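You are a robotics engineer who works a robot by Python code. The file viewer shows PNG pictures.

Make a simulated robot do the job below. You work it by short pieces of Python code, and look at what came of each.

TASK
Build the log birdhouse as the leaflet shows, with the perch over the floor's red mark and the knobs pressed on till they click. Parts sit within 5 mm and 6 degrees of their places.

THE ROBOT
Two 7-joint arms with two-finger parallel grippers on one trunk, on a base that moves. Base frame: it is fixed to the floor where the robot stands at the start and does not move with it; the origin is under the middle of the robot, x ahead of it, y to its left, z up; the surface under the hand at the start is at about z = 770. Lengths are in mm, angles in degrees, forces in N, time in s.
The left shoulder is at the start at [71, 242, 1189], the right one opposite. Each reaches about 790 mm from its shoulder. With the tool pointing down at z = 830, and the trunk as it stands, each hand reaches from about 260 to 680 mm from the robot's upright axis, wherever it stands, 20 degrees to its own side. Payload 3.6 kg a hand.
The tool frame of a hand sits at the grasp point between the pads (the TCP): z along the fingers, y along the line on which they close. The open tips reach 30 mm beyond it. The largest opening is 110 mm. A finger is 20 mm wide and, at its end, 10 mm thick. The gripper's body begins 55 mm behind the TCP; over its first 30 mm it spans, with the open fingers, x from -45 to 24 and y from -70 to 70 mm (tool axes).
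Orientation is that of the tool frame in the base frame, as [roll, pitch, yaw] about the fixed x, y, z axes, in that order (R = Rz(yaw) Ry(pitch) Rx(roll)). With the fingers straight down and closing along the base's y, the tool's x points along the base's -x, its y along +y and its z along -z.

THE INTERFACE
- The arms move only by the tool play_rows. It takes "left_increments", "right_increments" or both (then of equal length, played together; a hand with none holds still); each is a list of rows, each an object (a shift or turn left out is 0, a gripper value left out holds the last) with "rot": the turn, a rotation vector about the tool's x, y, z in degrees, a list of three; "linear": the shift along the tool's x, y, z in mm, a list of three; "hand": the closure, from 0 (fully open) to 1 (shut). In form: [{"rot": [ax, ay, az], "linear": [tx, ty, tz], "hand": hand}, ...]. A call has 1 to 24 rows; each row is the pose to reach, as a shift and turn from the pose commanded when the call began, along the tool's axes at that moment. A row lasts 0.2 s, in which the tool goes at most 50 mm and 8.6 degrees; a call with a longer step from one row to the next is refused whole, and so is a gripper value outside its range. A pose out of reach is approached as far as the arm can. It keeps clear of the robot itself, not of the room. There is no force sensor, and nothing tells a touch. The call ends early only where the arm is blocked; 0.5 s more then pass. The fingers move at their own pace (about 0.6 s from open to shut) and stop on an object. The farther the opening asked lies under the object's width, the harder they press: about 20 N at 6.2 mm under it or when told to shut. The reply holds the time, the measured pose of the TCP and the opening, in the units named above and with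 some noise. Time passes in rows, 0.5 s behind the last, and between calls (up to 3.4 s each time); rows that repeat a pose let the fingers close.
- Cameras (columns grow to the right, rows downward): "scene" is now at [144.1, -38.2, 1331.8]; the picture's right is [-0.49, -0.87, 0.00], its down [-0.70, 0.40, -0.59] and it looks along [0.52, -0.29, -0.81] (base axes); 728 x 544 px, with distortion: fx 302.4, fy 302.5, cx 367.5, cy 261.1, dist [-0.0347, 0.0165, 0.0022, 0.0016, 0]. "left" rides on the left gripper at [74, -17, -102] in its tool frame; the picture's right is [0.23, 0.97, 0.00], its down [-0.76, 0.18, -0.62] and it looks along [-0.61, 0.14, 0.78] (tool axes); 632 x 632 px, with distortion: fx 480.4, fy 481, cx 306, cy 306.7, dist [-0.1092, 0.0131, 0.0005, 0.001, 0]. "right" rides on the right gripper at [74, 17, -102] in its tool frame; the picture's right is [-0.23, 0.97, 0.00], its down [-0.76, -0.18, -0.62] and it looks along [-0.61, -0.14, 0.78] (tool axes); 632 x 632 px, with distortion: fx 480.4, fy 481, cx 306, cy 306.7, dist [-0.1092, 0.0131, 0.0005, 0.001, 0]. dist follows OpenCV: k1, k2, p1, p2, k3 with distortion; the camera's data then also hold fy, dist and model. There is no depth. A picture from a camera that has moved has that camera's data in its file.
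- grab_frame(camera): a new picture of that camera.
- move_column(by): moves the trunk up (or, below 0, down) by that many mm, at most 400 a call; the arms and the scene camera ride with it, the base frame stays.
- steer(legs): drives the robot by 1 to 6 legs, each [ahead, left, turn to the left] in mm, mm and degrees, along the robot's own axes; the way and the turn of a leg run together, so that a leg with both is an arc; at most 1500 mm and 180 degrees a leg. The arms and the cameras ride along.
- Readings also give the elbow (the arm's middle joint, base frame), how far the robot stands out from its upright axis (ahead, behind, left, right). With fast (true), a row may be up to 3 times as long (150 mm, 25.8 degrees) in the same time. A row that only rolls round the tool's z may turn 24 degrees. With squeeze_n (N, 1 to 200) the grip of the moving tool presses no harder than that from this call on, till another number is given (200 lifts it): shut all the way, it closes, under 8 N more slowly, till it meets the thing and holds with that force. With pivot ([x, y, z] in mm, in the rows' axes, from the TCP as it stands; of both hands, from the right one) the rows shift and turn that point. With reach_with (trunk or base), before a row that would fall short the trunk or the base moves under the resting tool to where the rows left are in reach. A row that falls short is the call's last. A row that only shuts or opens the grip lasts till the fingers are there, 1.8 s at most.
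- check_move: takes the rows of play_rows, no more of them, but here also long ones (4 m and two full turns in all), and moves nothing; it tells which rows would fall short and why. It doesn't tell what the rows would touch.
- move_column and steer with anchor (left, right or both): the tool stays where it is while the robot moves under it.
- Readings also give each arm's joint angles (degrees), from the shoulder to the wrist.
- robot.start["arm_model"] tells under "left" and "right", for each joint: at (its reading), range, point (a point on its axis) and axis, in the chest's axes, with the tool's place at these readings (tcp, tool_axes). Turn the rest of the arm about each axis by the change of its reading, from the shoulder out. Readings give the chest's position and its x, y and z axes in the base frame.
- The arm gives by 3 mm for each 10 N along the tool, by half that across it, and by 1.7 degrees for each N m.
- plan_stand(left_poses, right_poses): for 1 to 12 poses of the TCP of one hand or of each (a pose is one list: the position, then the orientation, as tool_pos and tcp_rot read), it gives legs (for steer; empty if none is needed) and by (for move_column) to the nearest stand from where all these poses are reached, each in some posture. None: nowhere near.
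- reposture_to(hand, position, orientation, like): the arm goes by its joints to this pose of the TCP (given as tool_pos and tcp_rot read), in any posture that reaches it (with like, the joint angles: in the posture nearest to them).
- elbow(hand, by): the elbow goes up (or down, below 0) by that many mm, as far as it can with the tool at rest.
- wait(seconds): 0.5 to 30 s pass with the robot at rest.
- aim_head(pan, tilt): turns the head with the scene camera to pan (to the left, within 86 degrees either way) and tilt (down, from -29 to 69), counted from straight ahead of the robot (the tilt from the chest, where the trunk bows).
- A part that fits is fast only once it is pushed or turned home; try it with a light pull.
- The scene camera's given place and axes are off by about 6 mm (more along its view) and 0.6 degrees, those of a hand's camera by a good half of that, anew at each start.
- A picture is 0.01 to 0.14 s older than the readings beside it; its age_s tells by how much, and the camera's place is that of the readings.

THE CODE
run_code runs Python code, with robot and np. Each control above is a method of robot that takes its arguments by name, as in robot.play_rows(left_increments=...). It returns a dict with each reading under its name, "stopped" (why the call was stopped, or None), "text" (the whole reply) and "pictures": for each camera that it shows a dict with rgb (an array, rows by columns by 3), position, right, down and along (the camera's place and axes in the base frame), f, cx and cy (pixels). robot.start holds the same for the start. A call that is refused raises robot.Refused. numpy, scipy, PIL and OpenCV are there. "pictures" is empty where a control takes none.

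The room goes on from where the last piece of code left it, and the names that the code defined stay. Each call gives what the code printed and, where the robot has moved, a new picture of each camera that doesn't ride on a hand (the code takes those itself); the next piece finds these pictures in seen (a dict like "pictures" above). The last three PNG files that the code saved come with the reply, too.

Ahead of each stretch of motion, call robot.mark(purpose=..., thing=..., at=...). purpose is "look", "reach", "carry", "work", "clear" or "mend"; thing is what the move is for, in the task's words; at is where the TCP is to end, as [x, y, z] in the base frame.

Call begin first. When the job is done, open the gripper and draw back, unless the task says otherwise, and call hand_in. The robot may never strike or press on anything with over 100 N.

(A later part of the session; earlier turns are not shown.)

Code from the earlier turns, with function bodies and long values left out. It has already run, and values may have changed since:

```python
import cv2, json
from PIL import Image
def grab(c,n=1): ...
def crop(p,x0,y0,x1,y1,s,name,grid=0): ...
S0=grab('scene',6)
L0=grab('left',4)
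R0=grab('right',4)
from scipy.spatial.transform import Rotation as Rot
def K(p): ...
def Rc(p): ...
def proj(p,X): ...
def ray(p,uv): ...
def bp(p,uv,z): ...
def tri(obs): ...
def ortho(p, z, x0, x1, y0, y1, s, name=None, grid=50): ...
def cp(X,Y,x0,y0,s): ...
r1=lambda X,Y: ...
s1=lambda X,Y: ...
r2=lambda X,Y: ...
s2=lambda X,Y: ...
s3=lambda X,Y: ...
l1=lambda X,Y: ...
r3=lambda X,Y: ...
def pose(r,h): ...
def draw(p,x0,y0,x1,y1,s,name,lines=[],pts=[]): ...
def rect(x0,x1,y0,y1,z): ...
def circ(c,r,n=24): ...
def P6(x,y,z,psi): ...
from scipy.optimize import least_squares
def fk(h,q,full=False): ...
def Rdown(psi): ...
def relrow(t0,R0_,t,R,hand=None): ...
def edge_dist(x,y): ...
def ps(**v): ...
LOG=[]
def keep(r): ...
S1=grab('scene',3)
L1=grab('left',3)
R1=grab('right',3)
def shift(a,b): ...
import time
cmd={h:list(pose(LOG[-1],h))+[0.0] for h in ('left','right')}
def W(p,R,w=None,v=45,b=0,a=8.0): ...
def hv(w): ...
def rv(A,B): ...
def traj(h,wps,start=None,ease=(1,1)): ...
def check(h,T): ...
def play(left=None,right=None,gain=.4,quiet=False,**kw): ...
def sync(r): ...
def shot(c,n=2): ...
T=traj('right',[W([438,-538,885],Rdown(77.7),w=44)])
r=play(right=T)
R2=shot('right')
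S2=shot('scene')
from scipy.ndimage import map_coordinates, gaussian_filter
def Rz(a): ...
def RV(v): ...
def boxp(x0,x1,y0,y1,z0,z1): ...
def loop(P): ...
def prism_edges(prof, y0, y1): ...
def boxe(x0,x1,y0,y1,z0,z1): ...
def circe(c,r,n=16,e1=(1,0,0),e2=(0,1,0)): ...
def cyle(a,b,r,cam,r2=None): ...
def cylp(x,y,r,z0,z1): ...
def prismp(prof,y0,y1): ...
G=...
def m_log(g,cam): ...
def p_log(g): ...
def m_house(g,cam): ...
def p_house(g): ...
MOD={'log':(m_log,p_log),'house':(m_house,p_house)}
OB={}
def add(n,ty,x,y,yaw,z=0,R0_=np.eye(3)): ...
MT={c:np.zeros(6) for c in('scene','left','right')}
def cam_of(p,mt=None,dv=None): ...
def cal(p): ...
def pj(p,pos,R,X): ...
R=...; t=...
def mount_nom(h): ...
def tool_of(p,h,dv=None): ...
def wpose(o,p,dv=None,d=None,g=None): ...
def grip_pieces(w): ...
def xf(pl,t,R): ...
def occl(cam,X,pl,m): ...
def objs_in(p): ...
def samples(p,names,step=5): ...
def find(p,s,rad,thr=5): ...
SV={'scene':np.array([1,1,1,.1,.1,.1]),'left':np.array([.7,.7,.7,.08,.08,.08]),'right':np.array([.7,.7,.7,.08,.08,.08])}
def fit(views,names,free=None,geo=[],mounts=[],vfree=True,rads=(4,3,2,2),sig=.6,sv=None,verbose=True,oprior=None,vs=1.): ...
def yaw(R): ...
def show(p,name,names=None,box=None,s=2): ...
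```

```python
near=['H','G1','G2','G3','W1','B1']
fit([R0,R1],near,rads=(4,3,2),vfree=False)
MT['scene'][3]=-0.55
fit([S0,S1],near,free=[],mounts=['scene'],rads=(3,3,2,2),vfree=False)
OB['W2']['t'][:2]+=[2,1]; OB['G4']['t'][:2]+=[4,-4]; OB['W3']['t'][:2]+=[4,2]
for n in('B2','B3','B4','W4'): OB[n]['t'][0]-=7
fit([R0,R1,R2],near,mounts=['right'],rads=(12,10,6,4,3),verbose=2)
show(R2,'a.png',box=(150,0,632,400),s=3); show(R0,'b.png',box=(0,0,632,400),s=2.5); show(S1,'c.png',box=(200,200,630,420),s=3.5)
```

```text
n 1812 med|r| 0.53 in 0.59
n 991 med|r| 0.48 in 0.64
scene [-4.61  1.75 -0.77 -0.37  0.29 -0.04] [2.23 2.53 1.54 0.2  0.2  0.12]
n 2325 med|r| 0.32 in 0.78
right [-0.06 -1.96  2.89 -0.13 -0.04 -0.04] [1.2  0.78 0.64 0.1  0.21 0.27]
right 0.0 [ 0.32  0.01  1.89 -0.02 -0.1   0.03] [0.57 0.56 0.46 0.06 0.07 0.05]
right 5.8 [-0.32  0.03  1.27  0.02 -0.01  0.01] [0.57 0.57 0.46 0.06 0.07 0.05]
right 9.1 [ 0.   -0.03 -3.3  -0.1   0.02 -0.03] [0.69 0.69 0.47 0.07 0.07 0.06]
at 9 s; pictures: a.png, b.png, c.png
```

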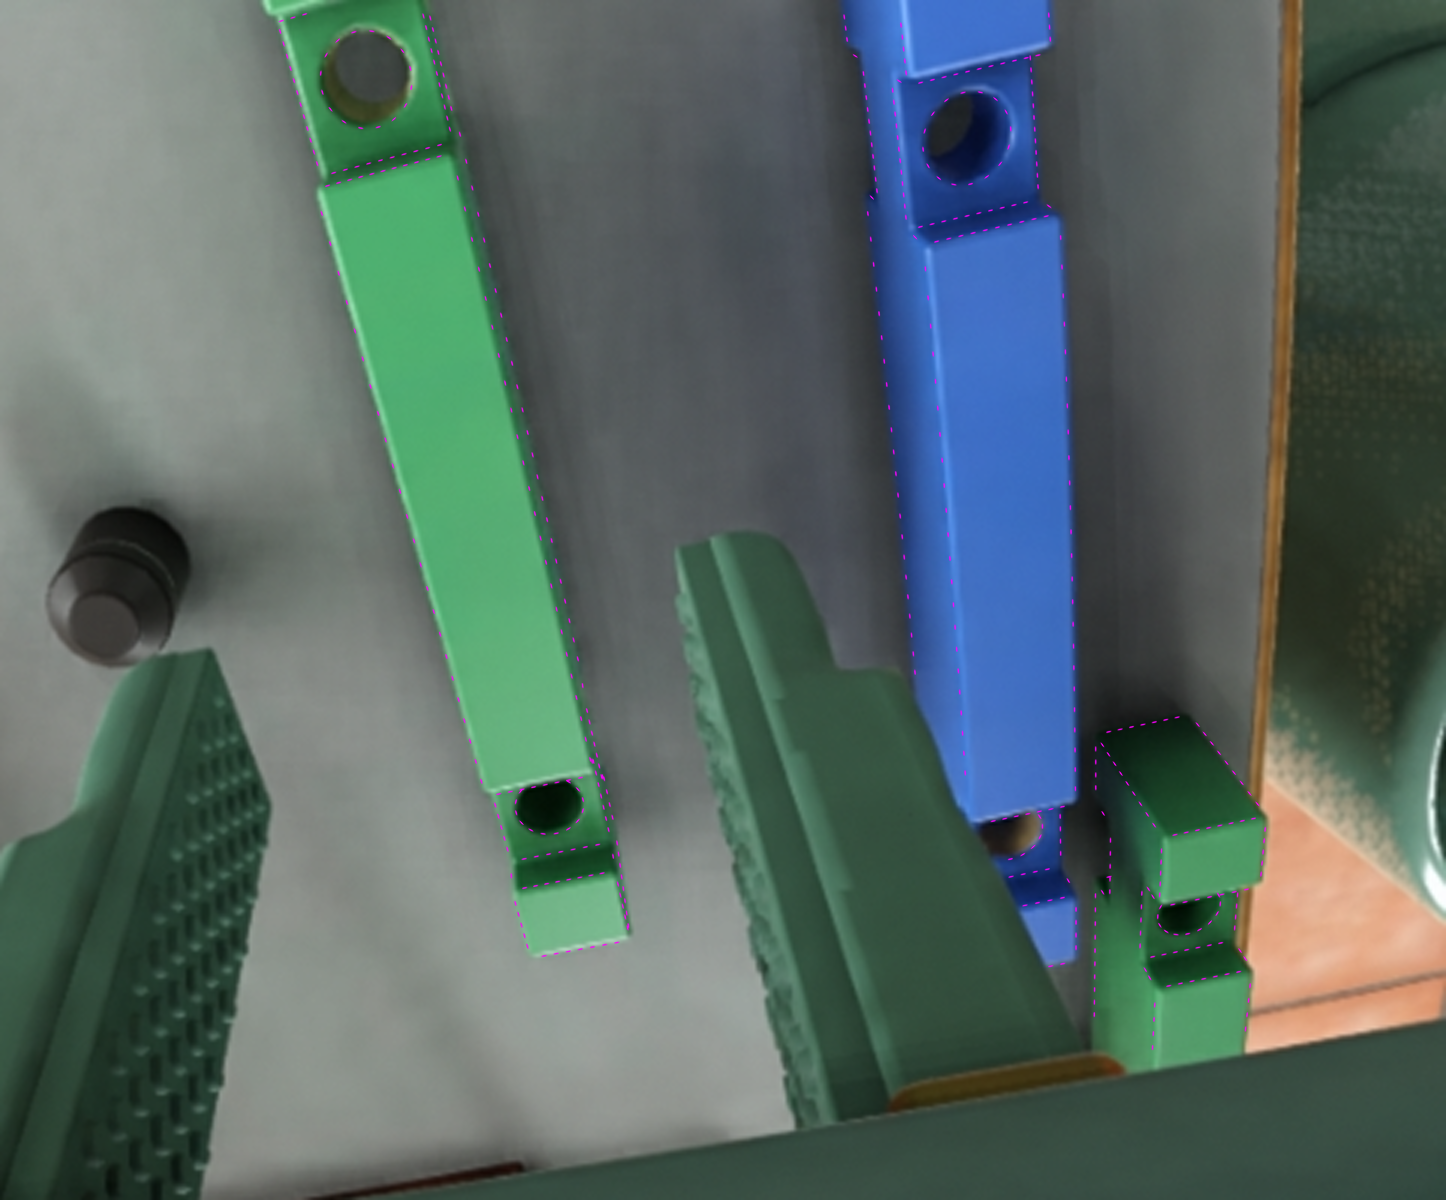

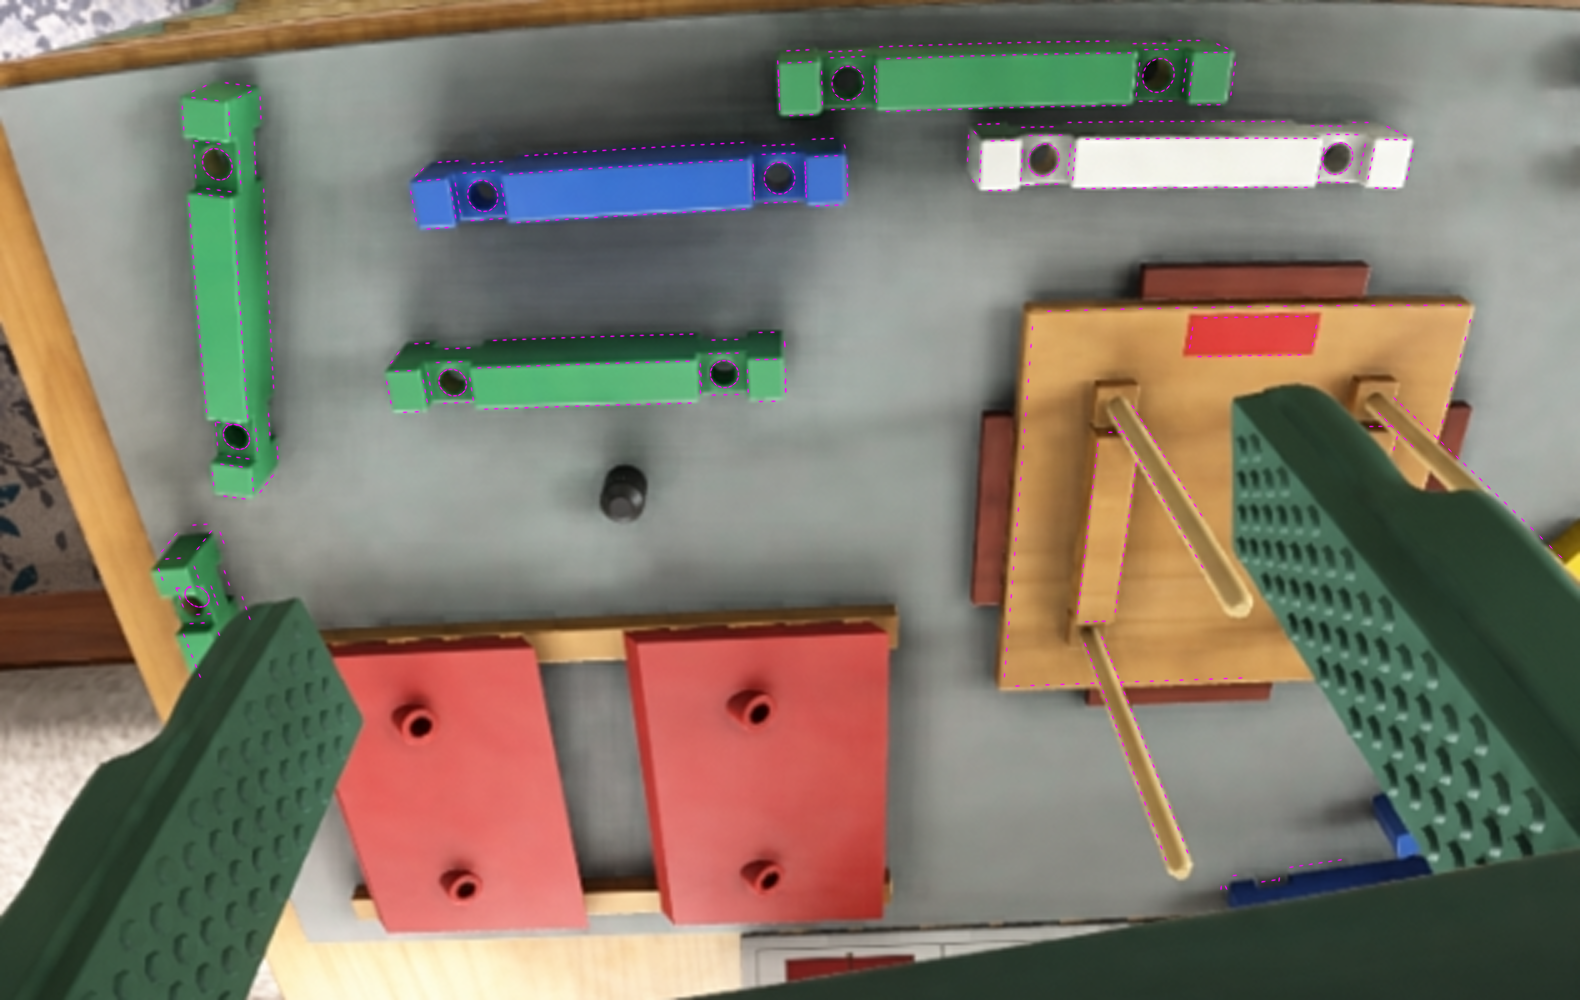

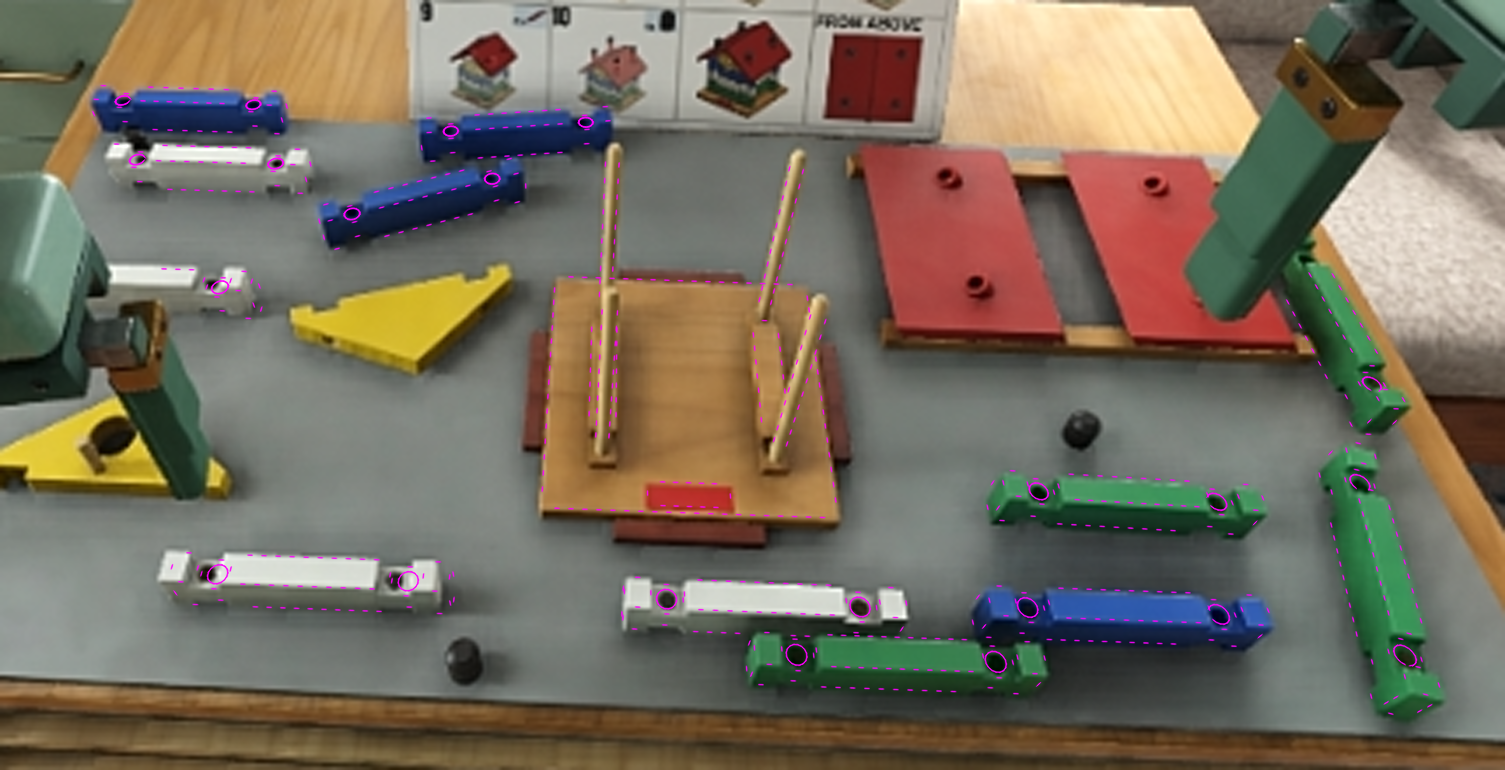

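```python
OB['W2']['t'][:2]+=[0,5]; OB['G4']['t'][:2]+=[4,-3]; OB['W3']['t'][:2]+=[3,4]
t0=time.time()
fit([R0,R1,R2],near,mounts=['right'],geo=['zt','L','w','H','nw','nd','hs','hr','pa','pb','pz','da','dr','sh'],rads=(3,2.5,2),verbose=2)
fit([S0,S1],list(OB),free=['W2','W3','W4','B2','B3','B4','G4'],mounts=['scene'],rads=(3,2,2))
fit([L0,L1],['W2','W3'],free=[],mounts=['left'],rads=(8,6,4,2),verbose=2)
ALL=[S0,S1,S2,L0,L1,R0,R1,R2]
fit(ALL,list(OB),mounts=['right','left','scene'],geo=['zt','L','w','H','nw','nd','hs','hr','pa','pb','pz','da','dr','sh','ra','rb','rw'],rads=(2.5,2,1.6),verbose=2)
for n,o in OB.items(): print(n,o['t'],round(yaw(o['R']),2),o['sd'])
print(time.time()-t0)
show(R2,'a.png',box=(150,0,632,400),s=3); show(L0,'b.png',box=(0,0,632,400),s=2.5); show(S1,'c.png',box=(200,200,630,420),s=3.5)
```

```text
n 2183 med|r| 0.18 in 0.91
{'zt': (781.64, 3.0), 'L': (71.86, 0.27), 'w': (7.72, 0.04), 'H': (30.39, 0.35), 'nw': (8.89, 0.06), 'nd': (7.39, 0.17), 'hs': (49.89, 0.18), 'hr': (4.79, 0.05), 'pa': (84.17, 0.31), 'pb': (84.95, 0.45), 'pz': (14.13, 2.16), 'da': (49.67, 0.33), 'dr': (3.56, 0.1), 'sh': (13.43, 0.78)}
right [ 0.28  2.89  4.87 -0.03  0.05  0.05] [1.24 1.9  2.44 0.12 0.22 0.27]
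right 0.0 [ 0.38 -0.11  0.37 -0.01 -0.04  0.02] [0.56 0.56 0.51 0.06 0.07 0.05]
right 5.8 [-0.29 -0.04 -0.25  0.03  0.02  0.  ] [0.56 0.57 0.52 0.06 0.07 0.05]
right 9.1 [-0.08  0.15 -0.14 -0.03 -0.01 -0.02] [0.69 0.69 0.67 0.08 0.07 0.06]
n 1540 med|r| 0.33 in 0.73
scene [ 3.36  0.83  2.1   0.13 -0.05  0.13] [2.16 2.58 1.86 0.23 0.2  0.14]
n 192 med|r| 0.51 in 0.56
left [ 1.6  -0.75 -3.8  -0.19 -0.07  0.23] [1.65 1.53 0.93 0.19 0.23 0.17]
left 0.0 [ 0.3   0.04  0.17  0.   -0.04 -0.  ] [0.58 0.59 0.64 0.07 0.07 0.07]
left 5.8 [-0.42  0.02 -0.11  0.    0.03 -0.01] [0.58 0.59 0.64 0.07 0.07 0.07]
n 4754 med|r| 0.21 in 0.89
{'zt': (781.42, 2.4), 'L': (71.87, 0.24), 'w': (7.73, 0.04), 'H': (30.55, 0.33), 'nw': (8.89, 0.06), 'nd': (7.42, 0.17), 'hs': (49.89, 0.16), 'hr': (4.77, 0.05), 'pa': (84.63, 0.35), 'pb': (84.95, 0.36), 'pz': (11.43, 1.07), 'da': (49.73, 0.25), 'dr': (3.58, 0.11), 'sh': (14.27, 0.74), 'ra': (81.61, 0.43), 'rb': (65.77, 0.58), 'rw': (24.98, 0.5)}
right [0.54 3.29 5.07 0.04 0.01 0.14] [1.07 1.54 1.87 0.11 0.15 0.17]
left [ 1.34 -0.53 -2.81 -0.07  0.05  0.1 ] [2.   2.06 2.23 0.26 0.26 0.27]
scene [ 2.42  0.86  2.43  0.11 -0.03  0.03] [2.02 2.47 2.34 0.2  0.18 0.17]
scene 0.0 [ 0.11 -0.02  0.05  0.   -0.02 -0.01] [0.87 0.88 0.9  0.08 0.08 0.08]
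scene 5.8 [-0.07 -0.08 -0.06 -0.01  0.01  0.  ] [0.82 0.83 0.83 0.08 0.08 0.08]
scene 9.1 [-0.03 -0.04 -0.06 -0.    0.01  0.  ] [0.82 0.83 0.83 0.08 0.08 0.08]
left 0.0 [ 0.34 -0.01  0.09  0.   -0.03  0.  ] [0.58 0.59 0.63 0.07 0.07 0.07]
left 5.8 [-0.43  0.07 -0.05  0.01  0.03 -0.01] [0.58 0.59 0.63 0.07 0.07 0.07]
right 0.0 [ 0.41 -0.1   0.38 -0.   -0.04  0.02] [0.56 0.56 0.5  0.06 0.07 0.05]
right 5.8 [-0.27  0.   -0.23  0.03  0.02  0.  ] [0.56 0.56 0.5  0.06 0.07 0.05]
right 9.1 [-0.05  0.11 -0.16 -0.02 -0.02 -0.02] [0.68 0.68 0.62 0.08 0.07 0.06]
H [ 555.56 -309.17    0.  ] -10.65 [1.16 0.91 0.23]
G1 [ 440.86 -538.58    0.  ] 77.96 [0.9  0.85 0.22]
G2 [ 375.15 -378.22    0.  ] 79.45 [0.85 0.81 0.23]
G3 [ 383.1  -657.18    0.  ] -23.1 [1.18 1.1  0.25]
G4 [ 546.36 -755.24    0.  ] -11.72 [1.61 2.01 1.55]
W1 [ 412.5  -319.12    0.  ] 79.22 [0.91 0.83 0.23]
W2 [460.87 -81.47   0.  ] 80.0 [1.51 1.36 0.32]
W3 [676.69  32.17   0.  ] 80.1 [2.36 1.92 0.71]
W4 [801.82  -1.24   0.  ] 79.65 [2.97 2.62 1.72]
B1 [ 380.55 -504.24    0.  ] 79.35 [0.88 0.84 0.22]
B2 [ 731.42 -157.18    0.  ] 100.86 [2.13 1.9  1.23]
B3 [ 806.93 -235.45    0.  ] 86.0 [2.5  2.28 1.72]
B4 [864.25  18.72   0.  ] 81.37 [3.6  2.86 2.3 ]
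11.44064450263977
at 9 s; pictures: a.png, b.png, c.png
```

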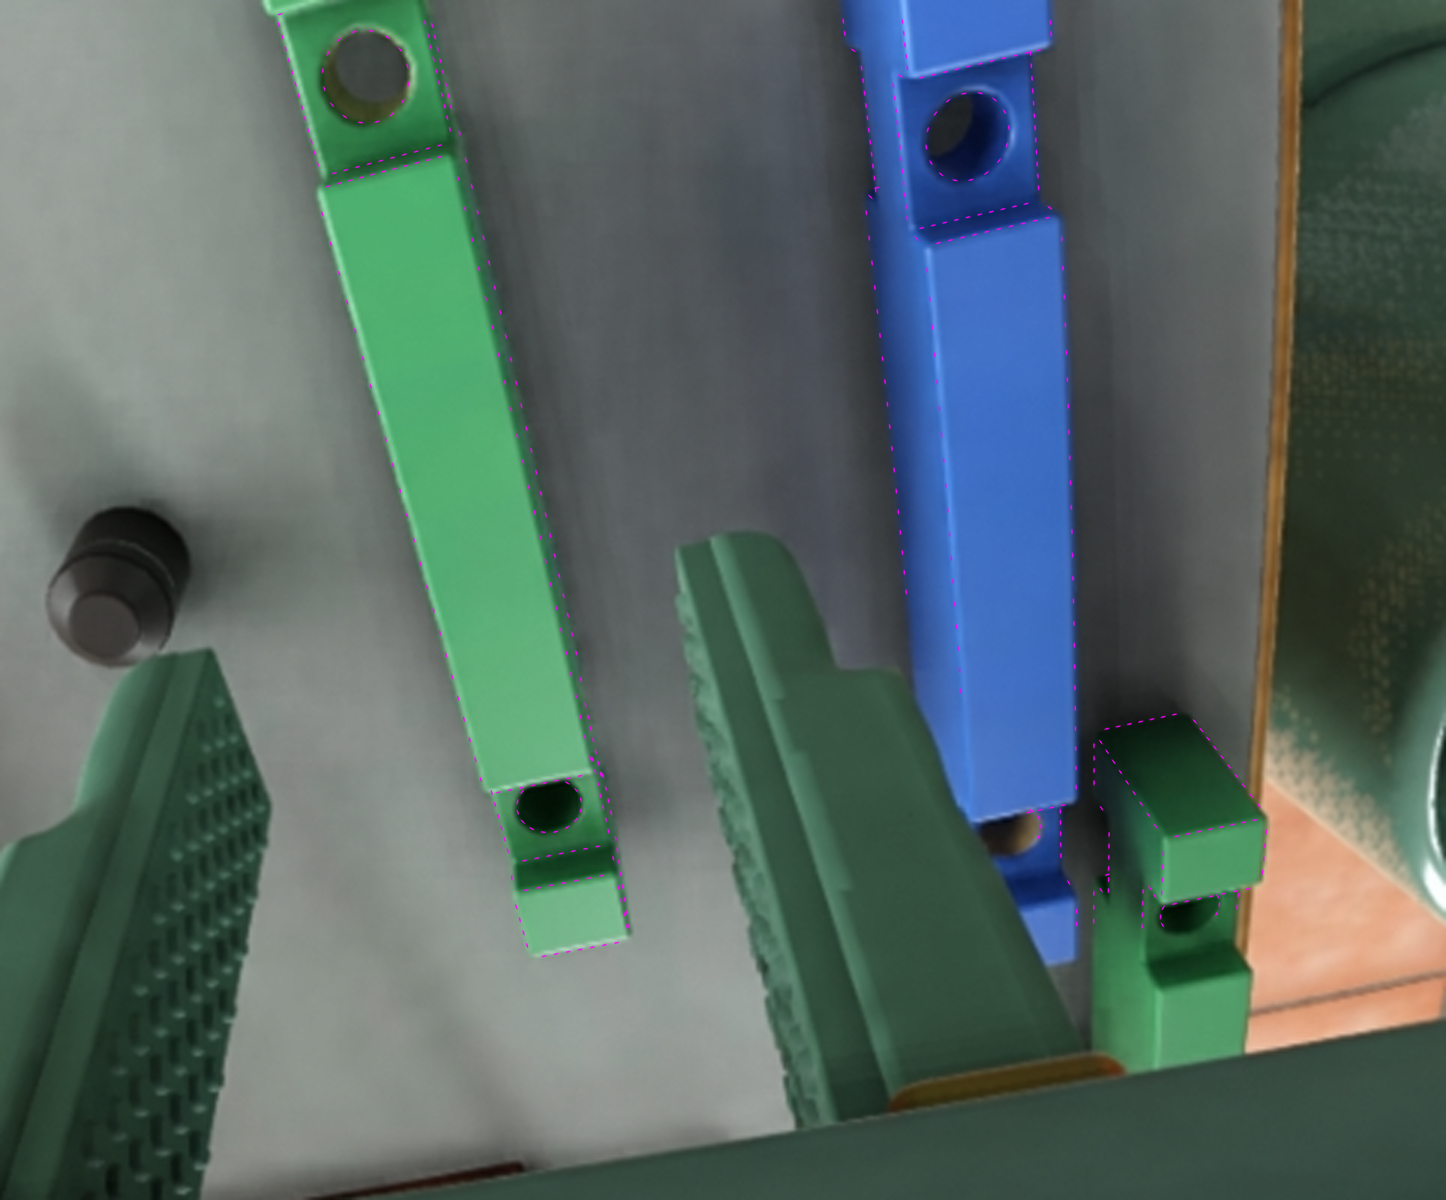

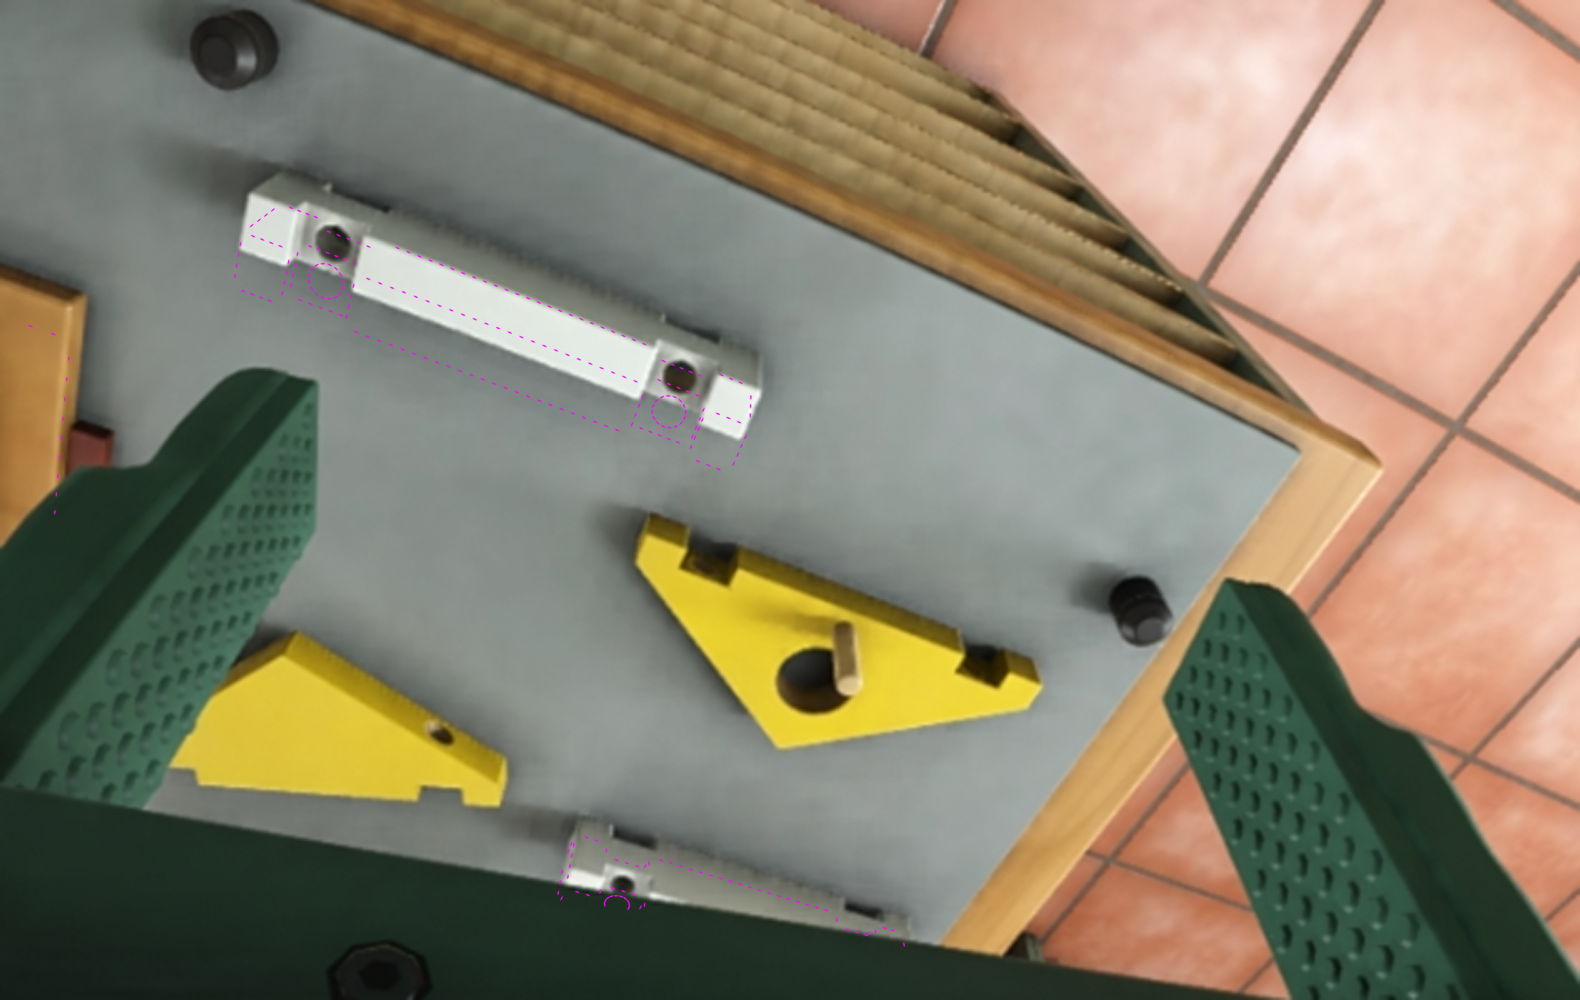

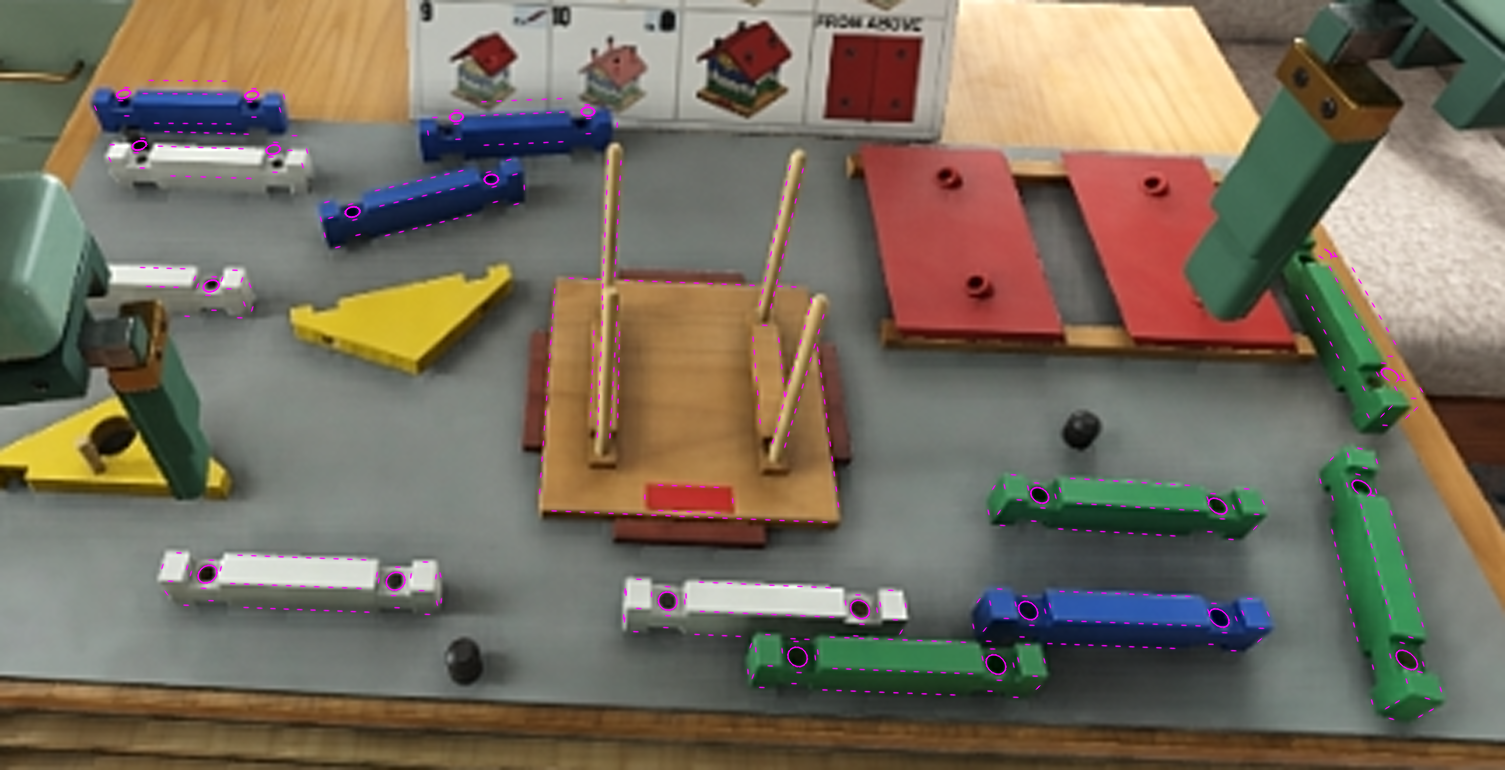

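```python
def tile(items,s,name,half=40,cols=4):
    ims=[]
    for p,(cx,cy),pts in items:
        x0,y0=cx-half,cy-half; o=cv2.resize(p['rgb'][y0:y0+2*half,x0:x0+2*half],None,fx=s,fy=s,interpolation=cv2.INTER_CUBIC).copy()
        o=np.clip((o/255.)**.6*255,0,255).astype(np.uint8)
        for u in pts: cv2.drawMarker(o,tuple(((np.array(u)+.5-[x0,y0])*s).round().astype(int).tolist()),(255,0,255),0,7,1)
        cv2.putText(o,f'{x0},{y0}',(3,12),0,.4,(255,255,0),1); ims.append(o)
    while len(ims)%cols: ims.append(ims[0]*0)
    Image.fromarray(np.vstack([np.hstack(ims[i:i+cols]) for i in range(0,len(ims),cols)])).save(name)
def fp(p,s,mt=np.zeros(6)):
    t,R=tool_of(p,p['cam']); w=p['rd'][p['cam']+'_grip_width']/2; pos,Q=cam_of(p,mt)
    return pj(p,pos,Q,np.array([[x,s*w,30] for x in(10,8,0,-8,-10)])@R.T+t)[0]
it=[]
for p in (R0,R2,L0):
    for s in(1,-1):
        u=fp(p,s); it.append((p,tuple(u[2].round().astype(int)),u))
tile(it,5,'a.png',50,3)
```

```text
at 9 s; pictures: a.png
```

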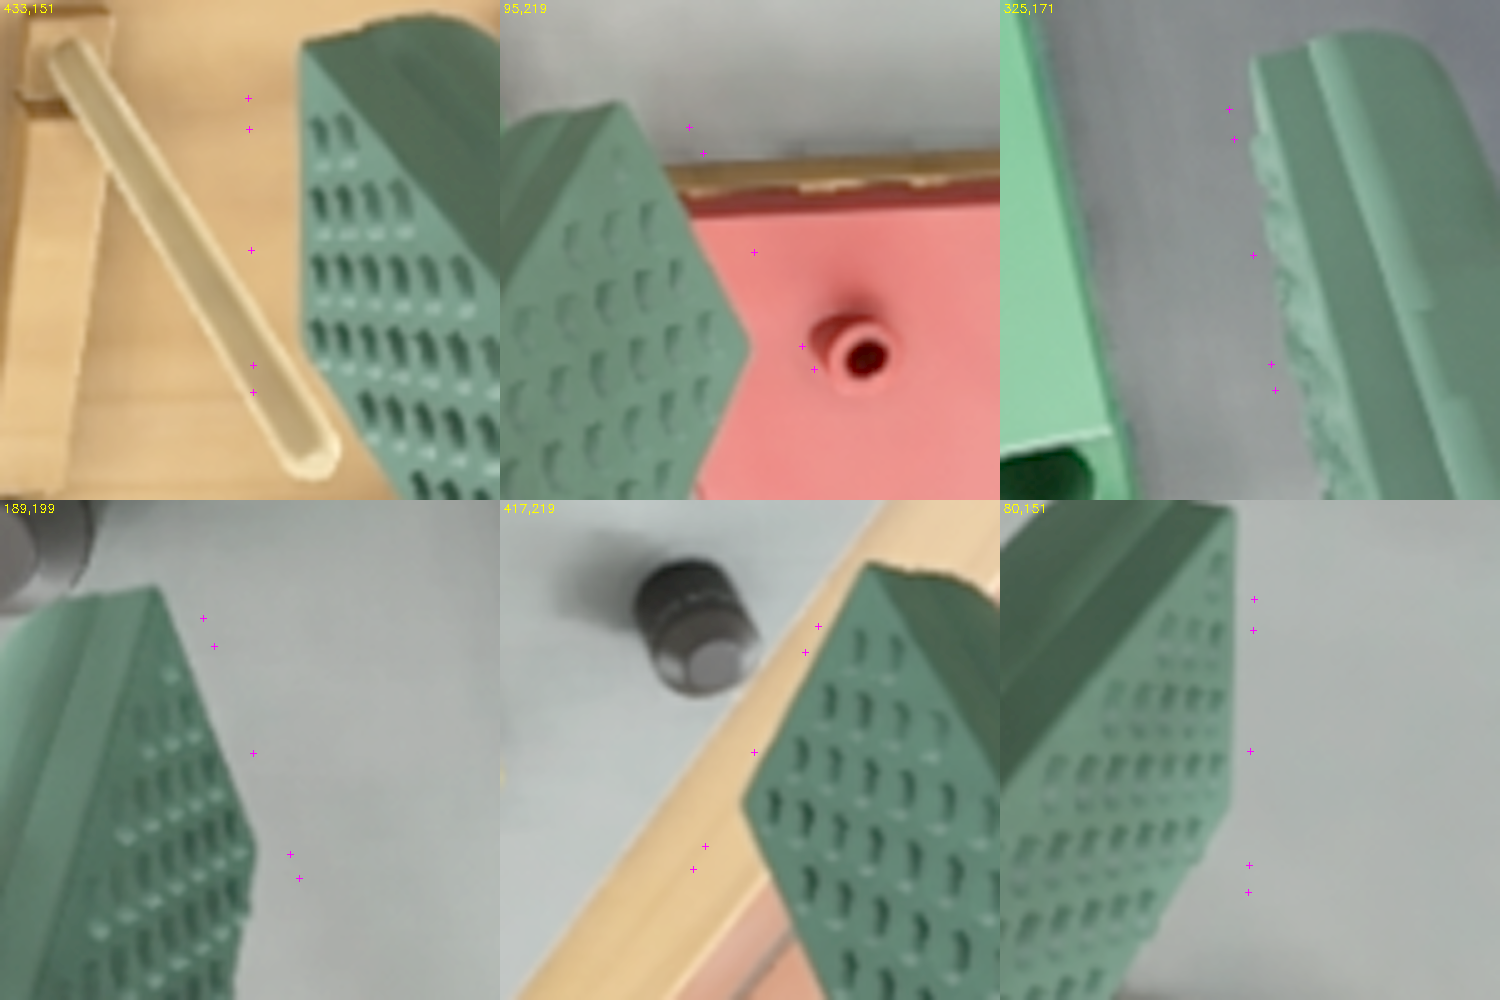

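```python
FO=[(R0,1,1,(492.5,159.1)),(R0,1,-1,(492.9,219.5)),(R0,-1,1,(118.9,238.5)),(R0,-1,-1,(144.9,288.1)),(R2,1,1,(374.3,182.1)),(R2,-1,1,(219.9,215.7)),(R2,-1,-1,(239.9,268.5)),
(L0,1,1,(490.1,230.7)),(L0,1,-1,(464.7,279.1)),(L0,-1,1,(126.9,152.1)),(L0,-1,-1,(125.9,210.9))]
def fres(x,pr=True):
    out=[]
    for p,s,k,uv in FO:
        h=p['cam']; mt=x[:6] if h=='right' else x[6:12]; mp,mR=mount_nom(h)
        w=(110 if p['rd'][h+'_grip_width']>109 else 44)/2
        out+=list((pj(p,mp+mR@mt[:3],mR@RV(mt[3:]),np.array([k*x[12],s*(w+x[13]),30]))[0]-uv)/.4)
    if pr: out+=list(x[:12]/np.tile([3,3,4,.35,.35,.35],2))+[x[13]/.5]
    return np.array(out)
s_=least_squares(fres,np.r_[np.zeros(12),10,0]); print(s_.x,'\n',np.sqrt(np.diag(np.linalg.inv(s_.jac.T@s_.jac))),fres(s_.x,False)*.4)
for h,mt in(('right',s_.x[:6]),('left',s_.x[6:12])): print(h,mount_nom(h)[1]@mt[:3])
```

```text
[ 0.79  1.1   8.08  0.02  0.   -0.01 -0.96  3.69  4.13 -0.21 -0.07 -0.14  9.6   0.77] 
 [0.56 0.73 0.41 0.29 0.2  0.08 0.88 0.79 0.39 0.3  0.29 0.09 0.05 0.12] [ 0.01 -0.16 -0.04 -0.05 -0.    0.18 -0.05 -0.2   0.03  0.33  0.04 -0.16  0.    0.05 -0.06 -0.05  0.01  0.03  0.02 -0.15  0.02  0.2 ]
right [-5.91 -0.57  5.64]
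left [-5.53  0.3   0.94]
at 9 s; pictures: none, as the robot has not moved
```

```python
import inspect
COV=np.linalg.inv(s_.jac.T@s_.jac)
MP={'right':(s_.x[:6].copy(),np.linalg.inv(COV[:6,:6])),'left':(s_.x[6:12].copy(),np.linalg.inv(COV[6:12,6:12])),'scene':(np.zeros(6),np.diag(1/np.array([5,5,7,.6,.6,.6])**2))}
def fit(views,names,free=None,geo=[],mounts=[],vfree=True,rads=(4,3,2,2),sig=.6,sv=None,verbose=True,vs=1.):
    free=names if free is None else free
    ol=[]
    for p in views:
        for n in free:
            o=objs_in(p).get(n)
            if o is not None and not any(o is x for x in ol): ol.append(o)
    for rad in rads:
        M=[(p,n,find(p,s,rad)) for p in views for n,s in samples(p,names).items()]; M=[m for m in M if len(m[2]['f'])>0]
        idx={};k=0;pri=[];x0=[]
        for o in ol:
            m=3 if o['mode']=='table' else 6; idx[id(o)]=slice(k,k+m);k+=m
            pri+=list(o.get('sp',[20,20,10] if m==3 else [20,20,20,10,10,10]))
            x0+=list(np.r_[o['t']-o['t0'],np.degrees(Rot.from_matrix(o['R']@o['R0'].T).as_rotvec())]) if 't0' in o and m==6 else [0]*m
        for n in geo: idx[n]=k;k+=1;pri.append(5);x0.append(0)
        for c in mounts: idx['m'+c]=slice(k,k+6);k+=6;pri+=[1]*6;x0+=list(MT[c]-MP[c][0])
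        if vfree:
            for p in views: idx[id(p)]=slice(k,k+6);k+=6;pri+=list(p.get('sv',SV[p['cam']]*vs) if sv is None else sv);x0+=list(p.get('dv',np.zeros(6)))
        I0=np.diag(1/np.array(pri,float)**2);x0=np.array(x0,float); x=np.zeros(k)
        for c in mounts: I0[idx['m'+c],idx['m'+c]]=MP[c][1]
        def res(m,x):
            p,n,e=m; o=objs_in(p)[n]; g=dict(G)
            for q in geo: g[q]+=x[idx[q]]
            mt=MT[p['cam']]+(x[idx['m'+p['cam']]] if p['cam'] in mounts else 0); dv=p.get('dv',np.zeros(6))+(x[idx[id(p)]] if vfree else 0)
            pos,R=cam_of(p,mt,dv); t,Q=wpose(o,p,dv,x[idx[id(o)]] if id(o) in idx else None,g)
            E=MOD[o['ty']][0](g,Q.T@(pos-t)); X=(E[e['ei'],0]+(E[e['ei'],1]-E[e['ei'],0])*e['f'][:,None])@Q.T+t
            return ((pj(p,pos,R,X)[0]-e['m'])*e['n']).sum(1)
        Js=[];rs=[];ws=[]
        for m in M:
            p,n,e=m; o=objs_in(p)[n]; cols=[idx[q] for q in geo]
            for key in (id(o),'m'+p['cam'],id(p)):
                if key in idx: cols+=list(range(k))[idx[key]]
            r0=res(m,x); J=np.zeros((len(r0),k))
            for c in cols: y=x.copy(); y[c]+=.01; J[:,c]=(res(m,y)-r0)/.01
            Js.append(J);rs.append(r0);ws.append(e['w']*p.get('wt',.5 if p['cam']=='scene' else 1))
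        J=np.concatenate(Js);r0=np.concatenate(rs);w0=np.concatenate(ws)
        for it in range(12):
            rr=r0+J@x; w=w0**2/(1+(rr/(max(rad/4,.45)))**2)/sig**2/4
            A=J.T@(J*w[:,None])+I0; x=-np.linalg.solve(A,J.T@(w*r0)+I0@x0)
        for o in ol:
            d=x[idx[id(o)]]
            if o['mode']=='table': o['t']=o['t']+[d[0],d[1],0]; o['R']=Rz(d[2])@o['R']
            else: o['t']=o['t']+d[:3]; o['R']=RV(d[3:])@o['R']
        for q in geo: G[q]+=x[idx[q]]
        for c in mounts: MT[c]=MT[c]+x[idx['m'+c]]
        if vfree:
            for p in views: p['dv']=p.get('dv',np.zeros(6))+x[idx[id(p)]]
    sd=np.sqrt(np.diag(np.linalg.inv(A))); rr=r0+J@x
    for o in ol: o['sd']=sd[idx[id(o)]]
    if vfree:
        for p in views: p['sd']=sd[idx[id(p)]]
    if verbose:
        print('n',len(rr),'med|r|',np.median(abs(rr)).round(2),'in',np.mean(abs(rr)<.7).round(2))
        if geo: print({q:(round(float(G[q]),2),round(float(sd[idx[q]]),2)) for q in geo})
        for c in mounts: print(c,MT[c],sd[idx['m'+c]])
        if vfree and verbose>1:
            for p in views: print(p['cam'],p['rd']['time'],p['dv'],p['sd'])
MT['left']=MP['left'][0].copy(); L0['dv']=np.zeros(6); L1['dv']=np.zeros(6)
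for n,d in dict(B3=(-10,2),B4=(-11,0),W4=(-9,0),G4=(-2,11)).items(): OB[n]['t'][:2]+=d
OB['B3']['R']=Rz(88); OB['B4']['R']=Rz(79.5)
fit([R0,R1,R2,S0,S1,S2],list(OB),mounts=['right','scene'],geo=['zt','L','w','H','nw','nd','hs','hr','pa','pb','pz','da','dr','sh'],rads=(2.5,2,1.6))
fit([L0,L1],['W2','W3'],free=[],mounts=['left'],rads=(6,4,2),verbose=2)
fit(ALL,list(OB),mounts=['right','left','scene'],geo=['zt','L','w','H','nw','nd','hs','hr','pa','pb','pz','da','dr','sh','ra','rb','rw'],rads=(2.5,2,1.6),verbose=2)
for n,o in OB.items(): print(n,o['t'],round(yaw(o['R']),2),o['sd'])
show(L0,'b.png',box=(0,0,632,400),s=2.5); show(S1,'c.png',box=(200,200,630,420),s=3.5)
for k,o in {'FR':[(cal(R0),r1(463,612)),(cal(S0),s1(778,338))],'BR':[(cal(R0),r1(369,1030)),(cal(S0),s1(619,103))]}.items(): print(k,*tri(o))
```

```text
n 4693 med|r| 0.2 in 0.91
{'zt': (777.8, 1.04), 'L': (71.86, 0.19), 'w': (7.74, 0.04), 'H': (30.47, 0.32), 'nw': (8.88, 0.06), 'nd': (7.41, 0.16), 'hs': (49.9, 0.13), 'hr': (4.76, 0.05), 'pa': (84.68, 0.24), 'pb': (84.97, 0.29), 'pz': (10.83, 1.08), 'da': (49.72, 0.21), 'dr': (3.57, 0.1), 'sh': (14.35, 0.73)}
right [0.57 1.24 8.07 0.07 0.08 0.02] [0.24 0.26 0.39 0.1  0.09 0.05]
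scene [ 2.96  3.06  4.46  0.05 -0.12 -0.06] [1.84 2.2  1.67 0.2  0.16 0.12]
n 346 med|r| 0.23 in 0.91
left [-1.21  3.61  4.19 -0.23  0.01 -0.09] [0.44 0.35 0.34 0.13 0.14 0.06]
left 0.0 [ 0.28  0.23  0.12  0.03 -0.02 -0.02] [0.51 0.52 0.54 0.07 0.07 0.07]
left 5.8 [-0.26  0.1  -0.3   0.02  0.02 -0.03] [0.5  0.52 0.55 0.07 0.07 0.07]
n 5053 med|r| 0.19 in 0.91
{'zt': (778.07, 0.98), 'L': (71.84, 0.18), 'w': (7.78, 0.03), 'H': (30.39, 0.29), 'nw': (8.87, 0.05), 'nd': (7.41, 0.15), 'hs': (49.88, 0.12), 'hr': (4.76, 0.05), 'pa': (84.62, 0.27), 'pb': (84.85, 0.28), 'pz': (11.02, 0.98), 'da': (49.67, 0.19), 'dr': (3.57, 0.1), 'sh': (14.4, 0.72), 'ra': (81.59, 0.37), 'rb': (65.72, 0.36), 'rw': (24.98, 0.47)}
right [0.53 1.28 8.02 0.08 0.09 0.02] [0.24 0.25 0.36 0.1  0.09 0.05]
left [-1.22  3.63  4.2  -0.23  0.02 -0.13] [0.62 0.48 0.35 0.18 0.2  0.07]
scene [ 3.3   3.06  4.32  0.06 -0.14 -0.04] [1.69 2.11 1.34 0.19 0.14 0.1 ]
scene 0.0 [ 0.06 -0.18  0.05 -0.02 -0.01 -0.01] [0.85 0.85 0.89 0.08 0.08 0.08]
scene 5.8 [-0.1  -0.   -0.1   0.01  0.01  0.  ] [0.81 0.82 0.82 0.08 0.08 0.07]
scene 9.1 [-0.07  0.02 -0.11  0.01  0.01  0.  ] [0.81 0.83 0.82 0.08 0.08 0.07]
left 0.0 [ 0.32  0.12  0.13  0.01 -0.02  0.01] [0.54 0.56 0.56 0.07 0.07 0.07]
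left 5.8 [-0.21 -0.03 -0.31 -0.    0.02  0.  ] [0.55 0.56 0.56 0.07 0.07 0.07]
right 0.0 [ 0.27 -0.1   0.45 -0.01 -0.04  0.01] [0.51 0.5  0.45 0.06 0.06 0.05]
right 5.8 [-0.37 -0.04 -0.17  0.04  0.03 -0.  ] [0.52 0.51 0.45 0.06 0.06 0.05]
right 9.1 [ 0.04  0.13 -0.03 -0.01 -0.01 -0.02] [0.52 0.56 0.53 0.07 0.07 0.06]
H [ 554.96 -308.8     0.  ] -10.53 [0.81 0.58 0.13]
G1 [ 440.81 -538.35    0.  ] 78.09 [0.55 0.51 0.1 ]
G2 [ 374.72 -378.21    0.  ] 79.59 [0.51 0.5  0.12]
G3 [ 383.33 -657.08    0.  ] -22.94 [0.6  0.69 0.15]
G4 [ 542.52 -739.62    0.  ] -9.85 [0.84 1.4  1.08]
W1 [ 411.92 -319.04    0.  ] 79.36 [0.55 0.56 0.13]
W2 [459.84 -81.02   0.  ] 80.21 [0.68 0.75 0.12]
W3 [677.13  32.99   0.  ] 79.49 [2.77 1.51 2.58]
W4 [786.68   3.89   0.  ] 79.27 [2.19 2.06 1.61]
B1 [ 380.43 -504.18    0.  ] 79.47 [0.52 0.48 0.1 ]
B2 [ 730.57 -156.28    0.  ] 100.91 [1.67 1.48 1.2 ]
B3 [ 791.77 -227.45    0.  ] 87.38 [1.96 1.56 1.38]
B4 [850.95  17.32   0.  ] 80.69 [2.49 2.06 1.66]
FR [ 497.26 -349.53  943.9 ] [array([0.3, 0.8]), array([0.2, 0.2])]
BR [ 595.51 -367.33  943.92] [array([0.4, 1.2]), array([0.2, 0.5])]
at 9 s; pictures: b.png, c.png
```

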